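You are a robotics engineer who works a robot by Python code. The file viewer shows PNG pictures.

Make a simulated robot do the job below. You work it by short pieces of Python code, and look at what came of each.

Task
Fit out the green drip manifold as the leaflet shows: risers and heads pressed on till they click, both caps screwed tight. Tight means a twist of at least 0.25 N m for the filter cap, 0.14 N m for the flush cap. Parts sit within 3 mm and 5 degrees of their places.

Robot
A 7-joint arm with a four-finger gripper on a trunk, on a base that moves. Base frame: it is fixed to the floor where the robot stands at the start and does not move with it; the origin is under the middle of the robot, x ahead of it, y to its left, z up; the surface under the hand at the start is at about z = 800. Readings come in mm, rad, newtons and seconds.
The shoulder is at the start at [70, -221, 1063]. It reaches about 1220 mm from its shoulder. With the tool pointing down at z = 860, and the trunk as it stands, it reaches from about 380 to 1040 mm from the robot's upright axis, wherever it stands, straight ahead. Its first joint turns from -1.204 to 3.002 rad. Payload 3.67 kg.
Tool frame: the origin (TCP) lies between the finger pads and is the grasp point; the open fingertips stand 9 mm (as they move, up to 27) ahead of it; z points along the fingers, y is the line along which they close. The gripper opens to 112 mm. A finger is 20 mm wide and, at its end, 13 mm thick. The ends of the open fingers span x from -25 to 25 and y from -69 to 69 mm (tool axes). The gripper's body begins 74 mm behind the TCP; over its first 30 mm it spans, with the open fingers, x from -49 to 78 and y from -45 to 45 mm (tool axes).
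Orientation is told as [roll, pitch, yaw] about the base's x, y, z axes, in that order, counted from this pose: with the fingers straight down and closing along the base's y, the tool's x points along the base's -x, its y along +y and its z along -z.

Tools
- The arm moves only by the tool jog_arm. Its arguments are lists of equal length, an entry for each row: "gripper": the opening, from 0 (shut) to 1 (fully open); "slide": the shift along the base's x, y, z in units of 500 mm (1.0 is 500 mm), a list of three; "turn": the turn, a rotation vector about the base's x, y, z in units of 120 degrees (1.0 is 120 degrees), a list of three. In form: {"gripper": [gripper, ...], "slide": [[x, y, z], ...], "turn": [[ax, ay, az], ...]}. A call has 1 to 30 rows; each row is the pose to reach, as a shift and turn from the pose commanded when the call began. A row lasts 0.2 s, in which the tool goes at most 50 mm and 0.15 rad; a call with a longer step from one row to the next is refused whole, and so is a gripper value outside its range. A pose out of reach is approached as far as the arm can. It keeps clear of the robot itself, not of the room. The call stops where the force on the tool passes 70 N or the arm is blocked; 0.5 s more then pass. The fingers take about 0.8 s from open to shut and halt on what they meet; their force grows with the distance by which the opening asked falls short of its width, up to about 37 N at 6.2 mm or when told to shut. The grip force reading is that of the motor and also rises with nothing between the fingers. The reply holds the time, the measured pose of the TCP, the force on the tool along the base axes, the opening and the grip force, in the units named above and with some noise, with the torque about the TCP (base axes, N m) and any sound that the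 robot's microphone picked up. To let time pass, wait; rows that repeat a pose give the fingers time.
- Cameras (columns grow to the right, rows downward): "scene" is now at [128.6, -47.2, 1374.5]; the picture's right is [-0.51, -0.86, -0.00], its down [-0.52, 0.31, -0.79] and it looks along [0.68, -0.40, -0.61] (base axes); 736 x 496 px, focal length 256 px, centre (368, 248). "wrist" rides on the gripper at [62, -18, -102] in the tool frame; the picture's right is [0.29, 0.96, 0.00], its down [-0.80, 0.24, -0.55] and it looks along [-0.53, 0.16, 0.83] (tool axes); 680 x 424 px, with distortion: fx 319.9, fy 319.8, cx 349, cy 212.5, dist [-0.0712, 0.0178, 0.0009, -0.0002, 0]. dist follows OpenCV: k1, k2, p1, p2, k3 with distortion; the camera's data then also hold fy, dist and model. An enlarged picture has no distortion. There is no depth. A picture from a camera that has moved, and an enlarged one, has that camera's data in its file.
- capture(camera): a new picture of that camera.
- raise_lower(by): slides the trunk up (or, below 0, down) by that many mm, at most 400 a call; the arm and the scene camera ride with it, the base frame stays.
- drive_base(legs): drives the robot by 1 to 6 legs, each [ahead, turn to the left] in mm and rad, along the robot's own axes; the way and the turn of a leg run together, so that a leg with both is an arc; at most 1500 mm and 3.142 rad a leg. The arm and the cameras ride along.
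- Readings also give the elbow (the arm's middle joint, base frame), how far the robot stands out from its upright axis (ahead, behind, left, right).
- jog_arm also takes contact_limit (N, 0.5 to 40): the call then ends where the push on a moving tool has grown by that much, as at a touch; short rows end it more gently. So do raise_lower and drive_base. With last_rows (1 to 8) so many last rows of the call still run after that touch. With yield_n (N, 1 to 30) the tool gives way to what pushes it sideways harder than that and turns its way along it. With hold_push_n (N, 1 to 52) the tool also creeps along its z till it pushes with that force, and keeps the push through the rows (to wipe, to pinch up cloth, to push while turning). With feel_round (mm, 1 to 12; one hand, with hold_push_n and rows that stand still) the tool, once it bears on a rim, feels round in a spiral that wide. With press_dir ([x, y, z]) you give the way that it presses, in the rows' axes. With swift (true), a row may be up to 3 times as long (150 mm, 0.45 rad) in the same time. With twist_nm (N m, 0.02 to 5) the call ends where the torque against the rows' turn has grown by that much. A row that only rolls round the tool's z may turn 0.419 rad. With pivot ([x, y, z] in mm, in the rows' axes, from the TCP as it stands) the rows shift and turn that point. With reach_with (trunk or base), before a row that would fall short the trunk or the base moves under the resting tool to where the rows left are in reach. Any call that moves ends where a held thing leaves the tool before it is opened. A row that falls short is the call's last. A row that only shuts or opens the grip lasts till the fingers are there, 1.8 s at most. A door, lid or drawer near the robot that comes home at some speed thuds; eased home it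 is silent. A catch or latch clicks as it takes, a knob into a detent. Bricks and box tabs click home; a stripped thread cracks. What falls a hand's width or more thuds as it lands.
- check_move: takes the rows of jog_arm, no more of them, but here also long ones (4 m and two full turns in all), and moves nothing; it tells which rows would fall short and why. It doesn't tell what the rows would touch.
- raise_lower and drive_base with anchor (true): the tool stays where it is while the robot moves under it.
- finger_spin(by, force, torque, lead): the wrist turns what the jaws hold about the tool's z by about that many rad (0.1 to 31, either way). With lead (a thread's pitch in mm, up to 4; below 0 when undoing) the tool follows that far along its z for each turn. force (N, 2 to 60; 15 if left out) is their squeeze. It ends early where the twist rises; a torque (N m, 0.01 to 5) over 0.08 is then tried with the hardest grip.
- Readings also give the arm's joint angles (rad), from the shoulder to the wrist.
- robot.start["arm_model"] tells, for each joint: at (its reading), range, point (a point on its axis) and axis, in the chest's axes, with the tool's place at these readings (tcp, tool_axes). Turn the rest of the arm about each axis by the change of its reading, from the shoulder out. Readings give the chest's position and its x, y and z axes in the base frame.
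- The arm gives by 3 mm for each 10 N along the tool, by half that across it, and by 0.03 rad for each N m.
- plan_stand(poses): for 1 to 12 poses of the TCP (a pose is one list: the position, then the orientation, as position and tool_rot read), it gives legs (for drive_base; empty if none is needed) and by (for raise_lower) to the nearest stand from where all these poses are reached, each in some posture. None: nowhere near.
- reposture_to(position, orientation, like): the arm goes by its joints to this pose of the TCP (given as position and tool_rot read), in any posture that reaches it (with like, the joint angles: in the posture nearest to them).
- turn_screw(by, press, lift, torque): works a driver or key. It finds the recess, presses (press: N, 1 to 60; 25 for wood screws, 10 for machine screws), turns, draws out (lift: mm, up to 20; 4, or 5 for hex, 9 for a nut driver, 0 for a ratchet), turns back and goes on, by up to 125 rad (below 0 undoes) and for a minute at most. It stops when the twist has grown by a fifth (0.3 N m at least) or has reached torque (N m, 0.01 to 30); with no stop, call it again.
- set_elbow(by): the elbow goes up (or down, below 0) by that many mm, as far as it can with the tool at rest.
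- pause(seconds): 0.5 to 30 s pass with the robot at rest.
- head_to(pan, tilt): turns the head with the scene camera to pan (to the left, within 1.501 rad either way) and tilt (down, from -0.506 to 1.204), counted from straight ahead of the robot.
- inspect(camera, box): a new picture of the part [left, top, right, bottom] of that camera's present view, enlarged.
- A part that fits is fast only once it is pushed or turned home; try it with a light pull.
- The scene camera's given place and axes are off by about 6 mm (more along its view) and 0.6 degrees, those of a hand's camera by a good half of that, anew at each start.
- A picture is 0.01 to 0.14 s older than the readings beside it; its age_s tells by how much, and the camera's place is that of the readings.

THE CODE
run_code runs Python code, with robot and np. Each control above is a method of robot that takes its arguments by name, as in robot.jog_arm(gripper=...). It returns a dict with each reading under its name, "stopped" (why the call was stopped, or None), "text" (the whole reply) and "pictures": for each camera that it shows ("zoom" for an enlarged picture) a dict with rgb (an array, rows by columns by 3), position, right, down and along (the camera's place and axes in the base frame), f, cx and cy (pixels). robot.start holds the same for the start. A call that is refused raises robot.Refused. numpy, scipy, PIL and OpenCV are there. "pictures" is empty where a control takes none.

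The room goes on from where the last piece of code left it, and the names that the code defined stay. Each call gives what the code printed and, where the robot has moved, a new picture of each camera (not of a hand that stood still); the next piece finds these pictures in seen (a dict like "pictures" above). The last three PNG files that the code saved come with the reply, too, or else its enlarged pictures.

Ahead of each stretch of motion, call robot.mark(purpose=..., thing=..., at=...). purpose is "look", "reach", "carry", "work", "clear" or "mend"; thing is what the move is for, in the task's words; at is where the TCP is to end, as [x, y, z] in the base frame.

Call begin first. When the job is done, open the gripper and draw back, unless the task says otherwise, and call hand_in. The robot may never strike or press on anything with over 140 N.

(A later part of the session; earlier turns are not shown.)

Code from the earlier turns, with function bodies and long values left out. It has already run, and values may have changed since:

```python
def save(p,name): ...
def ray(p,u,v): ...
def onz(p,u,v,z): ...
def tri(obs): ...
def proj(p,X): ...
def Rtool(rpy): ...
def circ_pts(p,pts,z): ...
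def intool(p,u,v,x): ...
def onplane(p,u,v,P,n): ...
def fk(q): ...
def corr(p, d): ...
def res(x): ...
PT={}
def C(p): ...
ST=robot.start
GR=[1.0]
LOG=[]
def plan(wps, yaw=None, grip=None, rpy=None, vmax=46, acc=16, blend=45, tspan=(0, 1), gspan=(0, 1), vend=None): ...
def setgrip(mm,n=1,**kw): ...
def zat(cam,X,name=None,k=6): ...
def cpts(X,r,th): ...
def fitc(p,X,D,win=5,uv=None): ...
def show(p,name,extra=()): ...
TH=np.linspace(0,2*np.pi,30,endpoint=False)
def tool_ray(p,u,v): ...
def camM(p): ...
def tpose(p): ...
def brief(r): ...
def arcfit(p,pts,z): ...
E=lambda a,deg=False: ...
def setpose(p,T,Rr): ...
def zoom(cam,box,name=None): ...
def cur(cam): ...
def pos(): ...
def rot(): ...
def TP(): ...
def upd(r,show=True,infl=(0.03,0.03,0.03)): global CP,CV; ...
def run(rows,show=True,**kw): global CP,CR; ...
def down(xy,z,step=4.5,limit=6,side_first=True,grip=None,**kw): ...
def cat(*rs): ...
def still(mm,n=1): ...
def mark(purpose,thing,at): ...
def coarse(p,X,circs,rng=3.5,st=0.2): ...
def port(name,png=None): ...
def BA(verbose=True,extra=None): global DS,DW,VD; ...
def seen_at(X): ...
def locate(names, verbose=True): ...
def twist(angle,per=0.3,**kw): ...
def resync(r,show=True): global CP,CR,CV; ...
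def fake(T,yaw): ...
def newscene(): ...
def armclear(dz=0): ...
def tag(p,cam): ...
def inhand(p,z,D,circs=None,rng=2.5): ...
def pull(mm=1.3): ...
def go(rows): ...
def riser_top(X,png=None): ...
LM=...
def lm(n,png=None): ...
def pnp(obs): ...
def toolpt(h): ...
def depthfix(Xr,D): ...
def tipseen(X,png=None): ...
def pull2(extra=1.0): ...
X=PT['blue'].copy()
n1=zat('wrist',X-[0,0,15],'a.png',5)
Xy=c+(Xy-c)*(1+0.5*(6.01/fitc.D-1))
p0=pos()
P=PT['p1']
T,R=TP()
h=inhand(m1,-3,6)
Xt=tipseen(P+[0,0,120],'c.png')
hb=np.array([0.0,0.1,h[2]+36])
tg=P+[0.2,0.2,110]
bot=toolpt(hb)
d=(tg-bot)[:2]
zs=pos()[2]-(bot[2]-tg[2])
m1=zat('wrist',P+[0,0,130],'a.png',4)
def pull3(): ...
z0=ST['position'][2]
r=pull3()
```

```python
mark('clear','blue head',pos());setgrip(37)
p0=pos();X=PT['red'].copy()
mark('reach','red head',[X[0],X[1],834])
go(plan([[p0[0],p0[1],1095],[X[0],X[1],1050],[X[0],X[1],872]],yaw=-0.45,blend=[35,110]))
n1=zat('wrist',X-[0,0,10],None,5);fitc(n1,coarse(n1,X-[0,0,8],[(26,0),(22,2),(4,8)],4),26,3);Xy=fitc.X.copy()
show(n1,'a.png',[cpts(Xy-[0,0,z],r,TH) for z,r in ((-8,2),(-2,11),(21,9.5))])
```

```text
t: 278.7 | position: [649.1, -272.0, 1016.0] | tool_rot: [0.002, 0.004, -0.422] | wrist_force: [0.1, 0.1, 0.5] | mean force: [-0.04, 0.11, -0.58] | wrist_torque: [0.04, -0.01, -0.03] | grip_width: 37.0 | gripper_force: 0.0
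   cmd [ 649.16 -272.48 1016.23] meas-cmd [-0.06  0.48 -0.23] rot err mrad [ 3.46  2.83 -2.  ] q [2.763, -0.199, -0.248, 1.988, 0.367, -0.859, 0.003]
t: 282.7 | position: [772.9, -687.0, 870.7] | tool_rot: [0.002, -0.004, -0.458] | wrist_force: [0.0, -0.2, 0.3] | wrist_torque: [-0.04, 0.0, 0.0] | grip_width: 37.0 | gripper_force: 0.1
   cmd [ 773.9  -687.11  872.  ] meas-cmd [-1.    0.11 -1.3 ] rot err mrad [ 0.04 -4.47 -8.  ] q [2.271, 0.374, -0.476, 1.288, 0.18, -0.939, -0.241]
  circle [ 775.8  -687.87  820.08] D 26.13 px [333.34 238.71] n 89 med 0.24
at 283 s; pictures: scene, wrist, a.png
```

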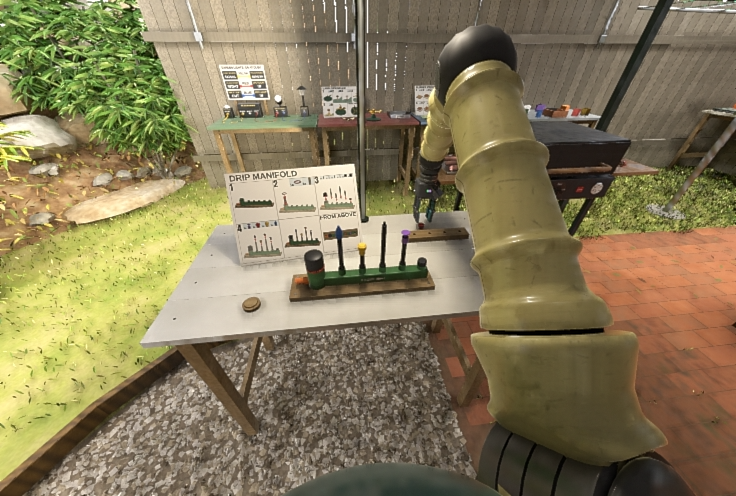

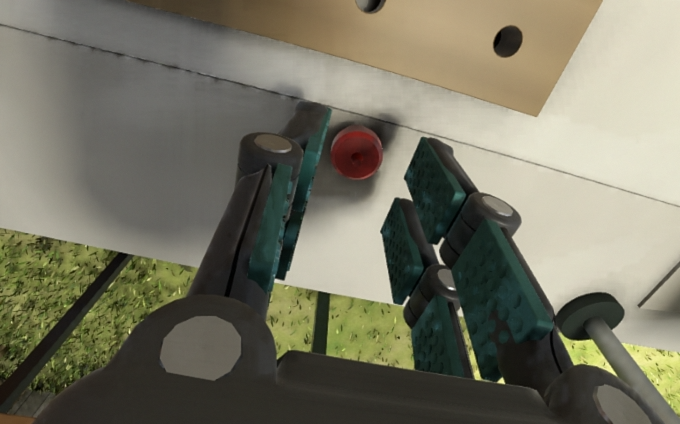

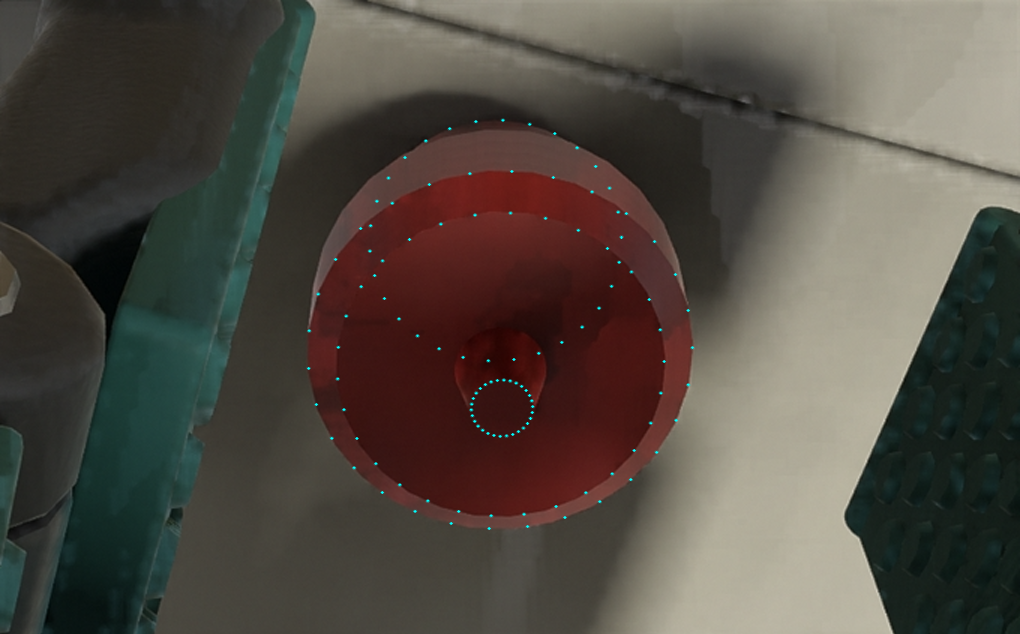

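```python
run(plan([[Xy[0]-0.6,Xy[1]+0.15,834]],acc=10,grip=33))
T,R=TP();m1=zat('wrist',T+R@[0,0,14],None,4);h=inhand(m1,13.3,26,[(26,0),(22,2)])
d=R@np.array([h[0]+0.35,h[1],0]);d[2]=0;print(d);assert np.linalg.norm(d)<2.5
if np.linalg.norm(d)<0.4: setgrip(17.5)
else: run(dict(gripper=[GR[0],17.5/112],slide=[(d/500).tolist()]*2,turn=[[0,0,0]]*2))
assert 22<ST['grip_width']<25
p0=pos();P=PT['p3']
mark('carry','red head',[P[0],P[1],1045])
go(plan([[p0[0],p0[1],1030],[670,-500,1115],[P[0],P[1],1118],[P[0],P[1],1084]],yaw=-0.45,blend=[110,70,28],acc=13))
m2=zat('scene',P+[0,0,175],'b.png',7)
T,R=TP()
m1=zat('wrist',T+R@[0,0,18],None,4);h=inhand(m1,13.3,26,[(26,0),(22,2)])
pnp([lm('fcap'),lm('boss')])
Xt=tipseen(P+[0,0,150],'c.png');print(Xt-P)
show(m1,'a.png',[cpts(toolpt(h+[0,0,z]),r,TH) for z,r in ((-8,2),(8,13),(21,9.5))])
```

```text
t: 284.0 | position: [774.7, -687.4, 834.3] | tool_rot: [0.002, -0.002, -0.458] | wrist_force: [1.2, 0.6, -0.8] | wrist_torque: [0.01, -0.01, 0.01] | grip_width: 32.6 | gripper_force: 0.1
   cmd [ 775.2  -687.72  834.  ] meas-cmd [-0.5   0.32  0.3 ] rot err mrad [ 0.92 -2.67 -8.  ] q [2.224, 0.391, -0.454, 1.283, 0.185, -0.897, -0.243]
  circle [ 775.   -688.05  820.7 ] D 25.93 px [334.17 213.96] n 89 med 0.23
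  in hand [-0.1  -0.34 13.59]
[-0.37 -0.2   0.  ]
t: 285.1 | position: [772.3, -688.3, 833.2] | tool_rot: [0.0, 0.0, -0.458] | wrist_force: [0.1, 0.8, -0.9] | wrist_torque: [0.0, 0.0, 0.01] | grip_width: 23.3 | gripper_force: 28.5
   cmd [ 774.83 -687.92  834.  ] meas-cmd [-2.53 -0.38 -0.8 ] rot err mrad [ 0.  0. -8.] q [2.224, 0.387, -0.456, 1.285, 0.183, -0.897, -0.241]
t: 288.8 | position: [598.5, -381.1, 1083.4] | tool_rot: [0.0, 0.0, -0.458] | wrist_force: [0.3, 1.4, -0.1] | wrist_torque: [-0.01, -0.02, -0.03] | grip_width: 23.3 | gripper_force: 27.8
   cmd [ 599.52 -381.34 1084.  ] meas-cmd [-1.02  0.24 -0.6 ] rot err mrad [ 0. -0. -8.] q [2.871, -0.12, -0.419, 2.0, 0.265, -0.953, -0.087]
  circle [ 600.32 -381.58 1070.7 ] D 26.00 px [340.56 242.6 ] n 75 med 0.16
  in hand [-0.81  0.13 13.28]
  circle [ 551.48 -491.25  881.1 ] D 23.95 px [346.87 230.  ] n 90 med 0.12
  circle [712.   -15.88 815.31] D 33.84 px [579.41 212.5 ] n 90 med 0.07
  pnp [ 0.09 -0.66 -1.33  0.48  0.06  1.3 ] res [-0.08 -0.34  0.14  0.3 ]
  circle [ 599.68 -381.25 1020.96] D 6.04 px [340.39 214.09] n 77 med 0.04
[  0.16   0.1  150.  ]
at 289 s; pictures: scene, wrist, b.png, c.png, a.png
```

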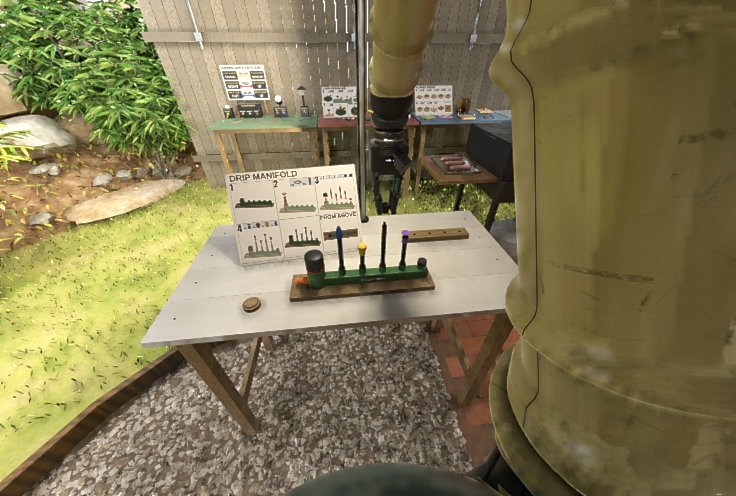

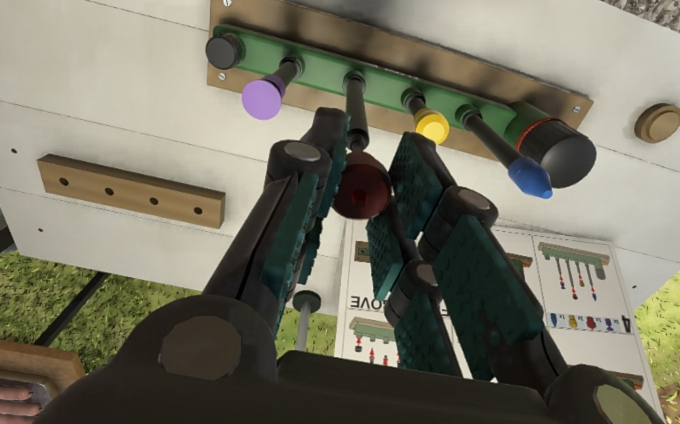

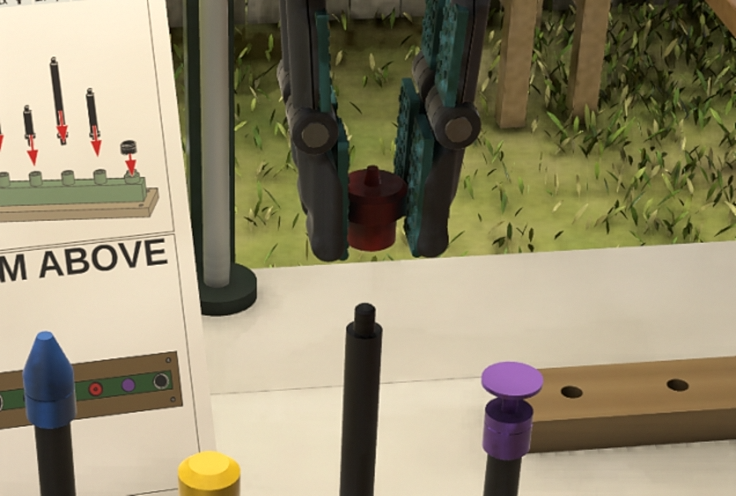

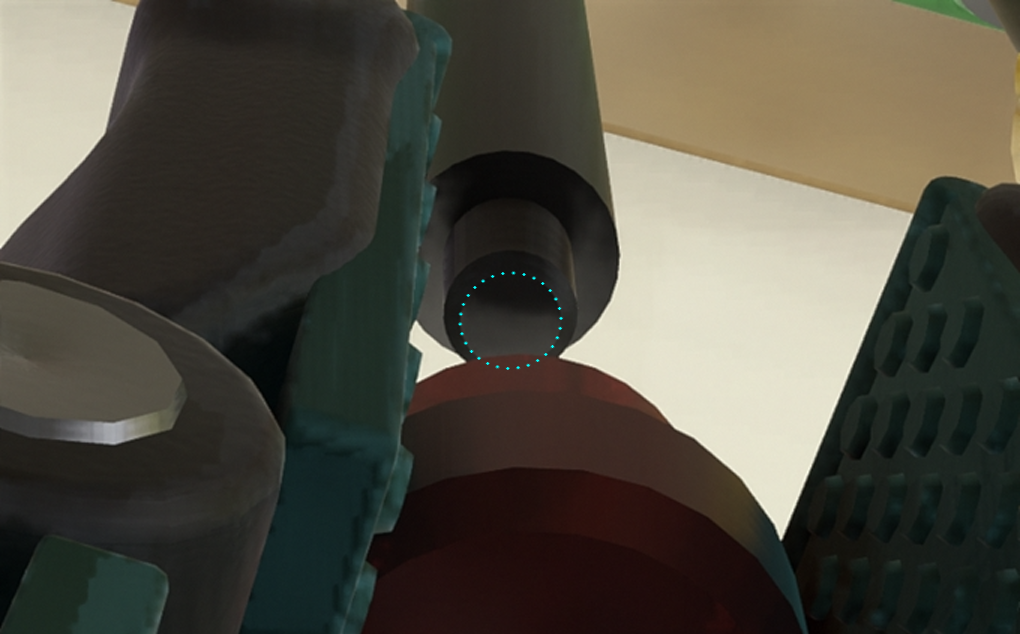

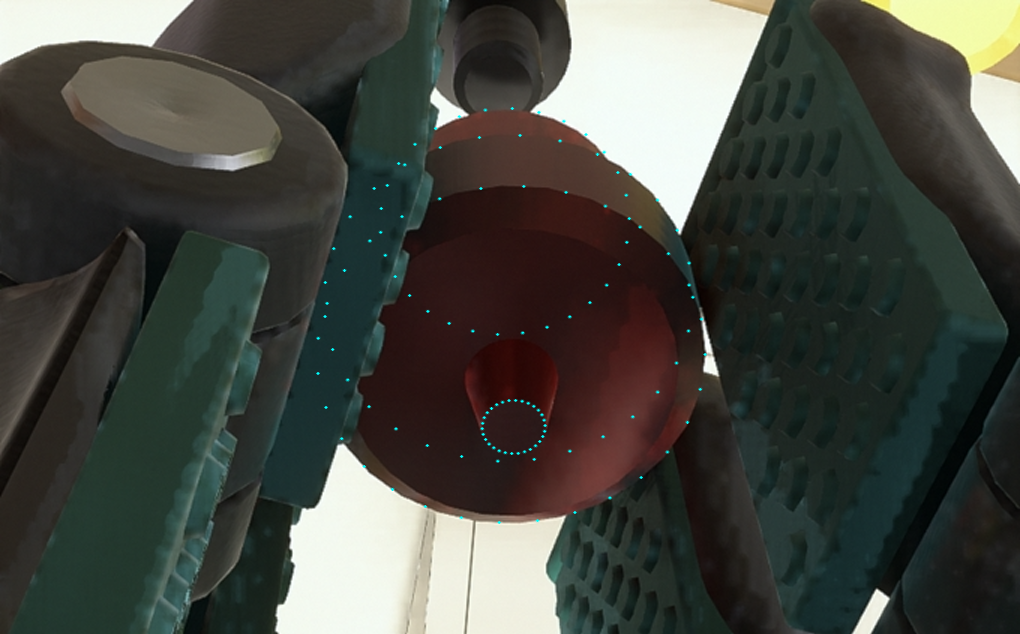

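```python
hb=h+[0,0,21];tg=P+[0.1,0.1,140]
bot=toolpt(hb);d=(tg-bot)[:2];zs=pos()[2]-(bot[2]-tg[2]);print('bottom',bot,'d',d,'seat',zs)
PT['ptop']=PT['p4']+[0,0,80+33];LM['ptop']=[(24,0)];lm('ptop');print(fitc.X-PT['ptop']);PT['ptop']=fitc.X.copy()
PT['btop']=PT['p1']+[0,0,110+36];LM['btop']=[(6,0)];lm('btop');print(fitc.X-PT['btop']);PT['btop']=fitc.X.copy()
run(plan([np.r_[pos()[:2]+d*0.7,zs+13]],acc=9))
pnp([lm('fcap'),lm('ptop'),lm('btop')]);bot=toolpt(hb);d=(tg-bot)[:2];zs=pos()[2]-(bot[2]-tg[2]);print('bottom',bot,'d',d,'seat',zs)
assert np.linalg.norm(d)<1.5
mark('work','red head',[P[0],P[1],zs])
r=down(pos()[:2]+d,zs-3.5,step=2.5,limit=14,side_first=False)
m2=zat('scene',P+[0,0,155],'b.png',8)
```

```text
bottom [ 598.95 -381.19 1050.4 ] d [ 0.67 -0.05] seat 1044.557962078133
  circle [ 574.91 -435.87  983.97] D 24.12 px [346.96 217.18] n 88 med 0.23
[0.19 0.16 0.  ]
  circle [ 649.71 -271.24 1017.  ] D 6.05 px [338.96 218.44] n 84 med 0.00
[0.56 0.71 0.  ]
t: 290.0 | position: [598.2, -381.3, 1057.4] | tool_rot: [0.0, 0.0, -0.458] | wrist_force: [-0.2, -0.5, -1.1] | wrist_torque: [-0.04, 0.01, -0.01] | grip_width: 23.3 | gripper_force: 28.5
   cmd [ 599.99 -381.38 1057.56] meas-cmd [-1.79  0.08 -0.16] rot err mrad [ 0. -0. -8.] q [2.843, -0.106, -0.41, 2.025, 0.272, -0.899, -0.093]
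  circle [ 551.05 -490.96  881.1 ] D 23.98 px [349.53 227.23] n 89 med 0.05
  circle [ 575.94 -436.01  983.97] D 24.09 px [346.23 228.73] n 88 med 0.26
  circle [ 650.21 -271.55 1017.  ] D 6.03 px [326.94 215.72] n 83 med 0.02
  pnp [ 0.01 -0.49 -0.74  0.6  -0.15  0.86] res [ 0.04 -0.26 -0.   -0.07 -0.02  0.19]
bottom [ 599.82 -381.46 1023.55] d [-0.2   0.22] seat 1044.9737269202315
t: 291.7 | position: [599.6, -380.8, 1044.5] | tool_rot: [0.0, 0.002, -0.458] | wrist_force: [-3.4, 1.4, 8.8] | wrist_torque: [0.04, 0.09, 0.05] | grip_width: 23.3 | gripper_force: 27.9 | heard: snap
   cmd [ 599.79 -381.16 1041.47] meas-cmd [-0.19  0.36  3.03] rot err mrad [ 0.88  1.8  -8.  ] q [2.827, -0.099, -0.405, 2.032, 0.276, -0.876, -0.093]
at 292 s; pictures: scene, wrist, b.png
```

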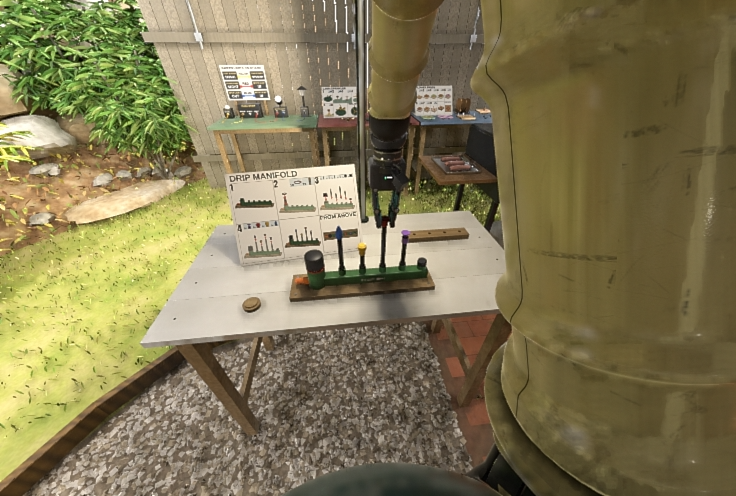

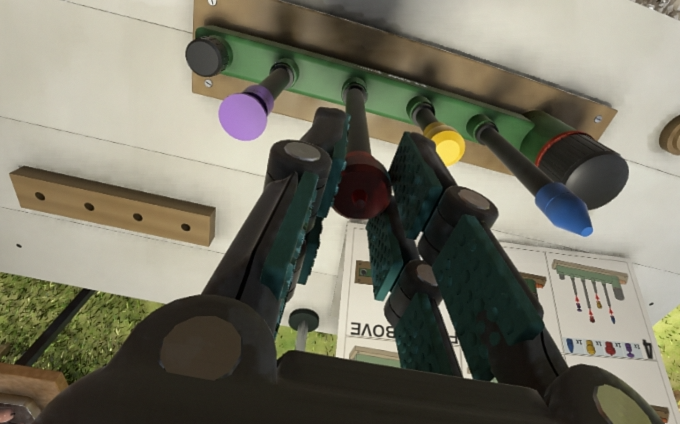

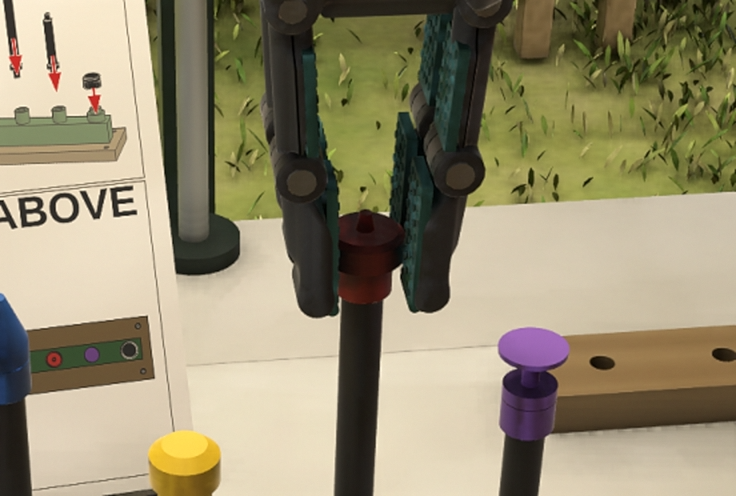

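```python
z0=ST['position'][2]
r=run(dict(gripper=[GR[0]]*4,slide=[[0,0,f*5.8/500] for f in (0.6,1,1,1)],turn=[[0,0,0]]*4))
assert r['mean force'][2]<-1.2 and r['position'][2]<z0+0.6
mark('clear','red head',[520,-500,1160]);setgrip(50)
p0=pos()
go(plan([[p0[0],p0[1],1140],[520,-500,1160]],blend=45,grip=112,gspan=(0.25,1)))
v1=zoom('scene',[280,205,450,310],'a.png')
v2=zoom('scene',[215,150,375,275],'b.png')
v3=zoom('wrist',[290,40,680,283],'c.png')
```

```text
t: 292.6 | position: [599.6, -380.7, 1044.5] | tool_rot: [0.0, 0.003, -0.457] | wrist_force: [-2.1, 1.0, -3.2] | mean force: [-3.05, 0.22, -3.71] | wrist_torque: [0.03, 0.08, 0.0] | grip_width: 23.3 | gripper_force: 28.5
   cmd [ 599.79 -381.16 1047.27] meas-cmd [-0.19  0.46 -2.77] rot err mrad [ 1.31  2.7  -7.  ] q [2.827, -0.101, -0.405, 2.032, 0.276, -0.878, -0.093]
t: 294.1 | position: [599.5, -381.2, 1044.2] | tool_rot: [0.0, 0.005, -0.457] | wrist_force: [0.3, 0.3, 0.0] | mean force: [-0.59, 0.31, 0.33] | wrist_torque: [-0.03, 0.02, 0.05] | grip_width: 49.9 | gripper_force: 0.0
   cmd [ 599.79 -381.16 1047.27] meas-cmd [-0.29 -0.04 -3.07] rot err mrad [ 2.19  4.49 -7.  ] q [2.827, -0.099, -0.405, 2.032, 0.274, -0.88, -0.093]
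t: 296.0 | position: [519.0, -500.0, 1158.1] | tool_rot: [0.003, -0.001, -0.455] | wrist_force: [-0.1, 0.2, 0.0] | wrist_torque: [-0.02, -0.01, -0.01] | grip_width: 111.8 | gripper_force: 0.2
   cmd [ 520. -500. 1160.] meas-cmd [-1.   0.  -1.9] rot err mrad [ 2.26 -2.21 -5.  ] q [2.962, -0.08, -0.667, 1.97, 0.199, -1.086, -0.298]
at 296 s; pictures: scene, wrist, a.png, b.png, c.png
```

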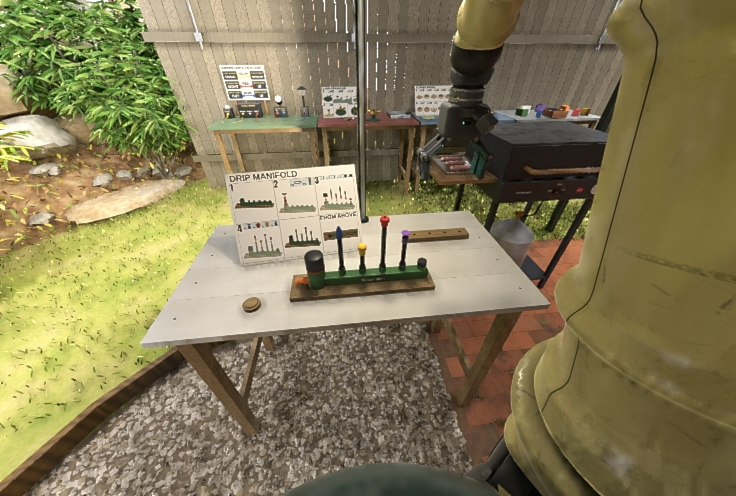

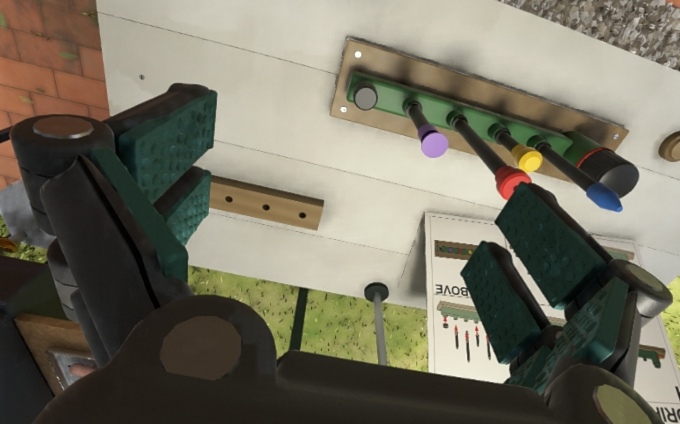

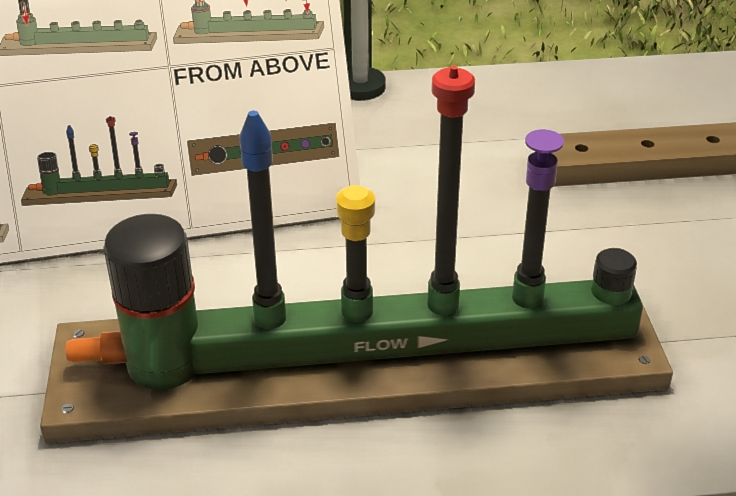

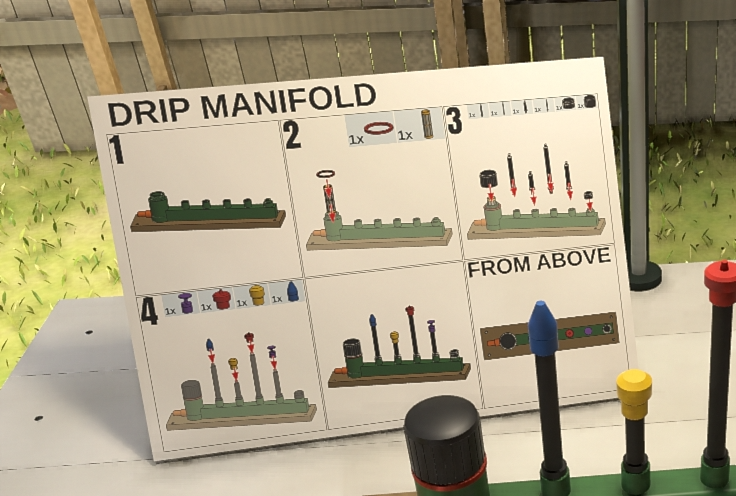

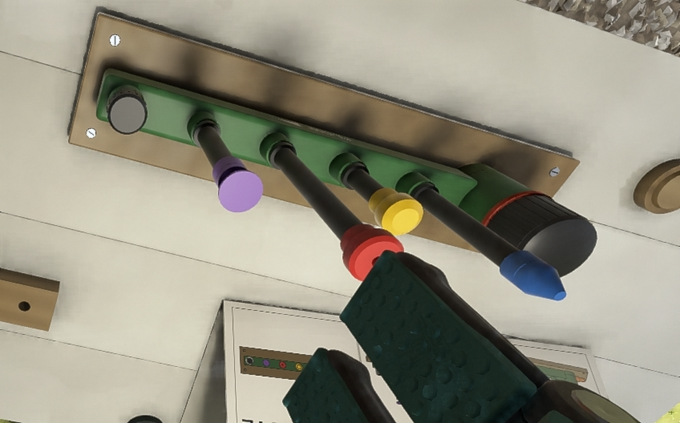

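```python
pnp([lm('fcap'),('screwFR',(v3,115,40)),('screwBR',(v3,91,133)),('screwFL',(v3,555,172))])
for n,pn,z,cs in (('btop','p1',146,[(6,0)]),('ytop','p2',82,[(16,0)]),('rtop','p3',161,[(26,0),(22,2)]),('ptop','p4',113,[(24,0)])):
    PT[n]=PT[pn]+[0,0,z];LM[n]=cs;lm(n,'a.png' if n=='rtop' else None);print(n,'off by',fitc.X-PT[n])
print([ (l['t'],l.get('heard')) for l in LOG if 'heard' in l['text']])
```

```text
circle [ 551.35 -490.61  881.1 ] D 24.11 px [340.07 222.03] n 90 med 0.00
  pnp [-0.07 -1.01 -0.07  0.62 -0.48  0.51] res [-0.02 -0.46  0.13  0.07  0.3   0.14 -0.43  0.75]
  circle [ 649.64 -270.73 1017.  ] D 6.02 px [340.8  212.82] n 84 med 0.02
btop off by [0.49 1.22 0.  ]
  circle [ 624.54 -326.14  952.98] D 16.03 px [334.61 216.62] n 88 med 0.00
ytop off by [0.2  0.49 0.  ]
  circle [ 600.15 -380.46 1031.96] D 26.03 px [340.65 218.25] n 80 med 0.07
rtop off by [0.63 0.89 0.  ]
  circle [ 575.16 -435.34  983.97] D 24.04 px [340.3  216.16] n 87 med 0.22
ptop off by [0.44 0.7  0.  ]
[(189.0, 'snap'), (201.8, 'snap'), (215.4, 'snap'), (229.7, 'snap'), (247.8, 'snap'), (261.6, 'snap'), (277.0, 'snap'), (291.7, 'snap')]
at 296 s; pictures: a.png
```

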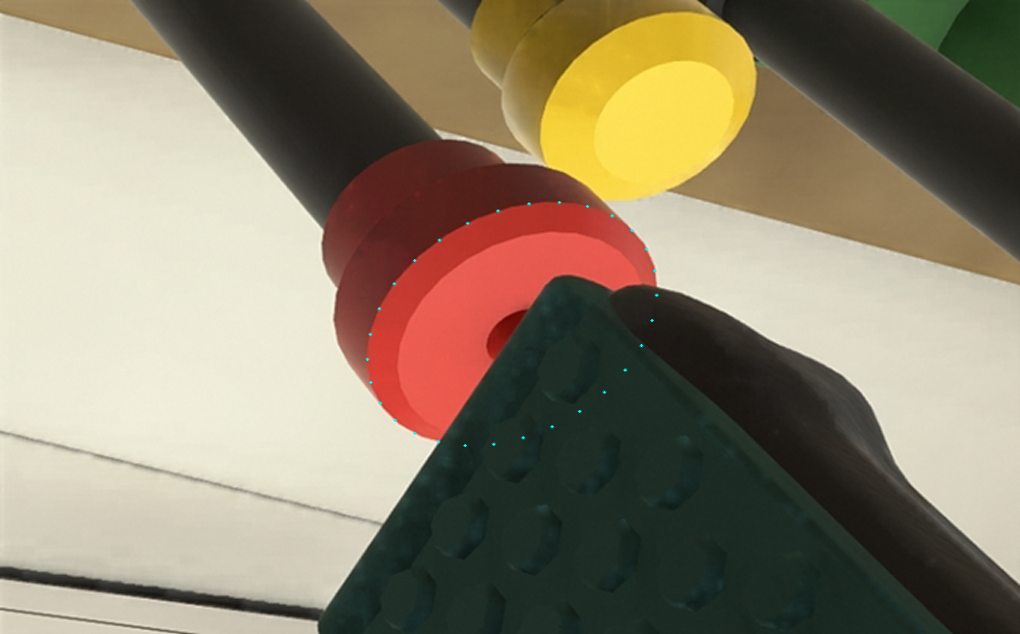

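Request:
hand_in()

```text
Handed in.
```

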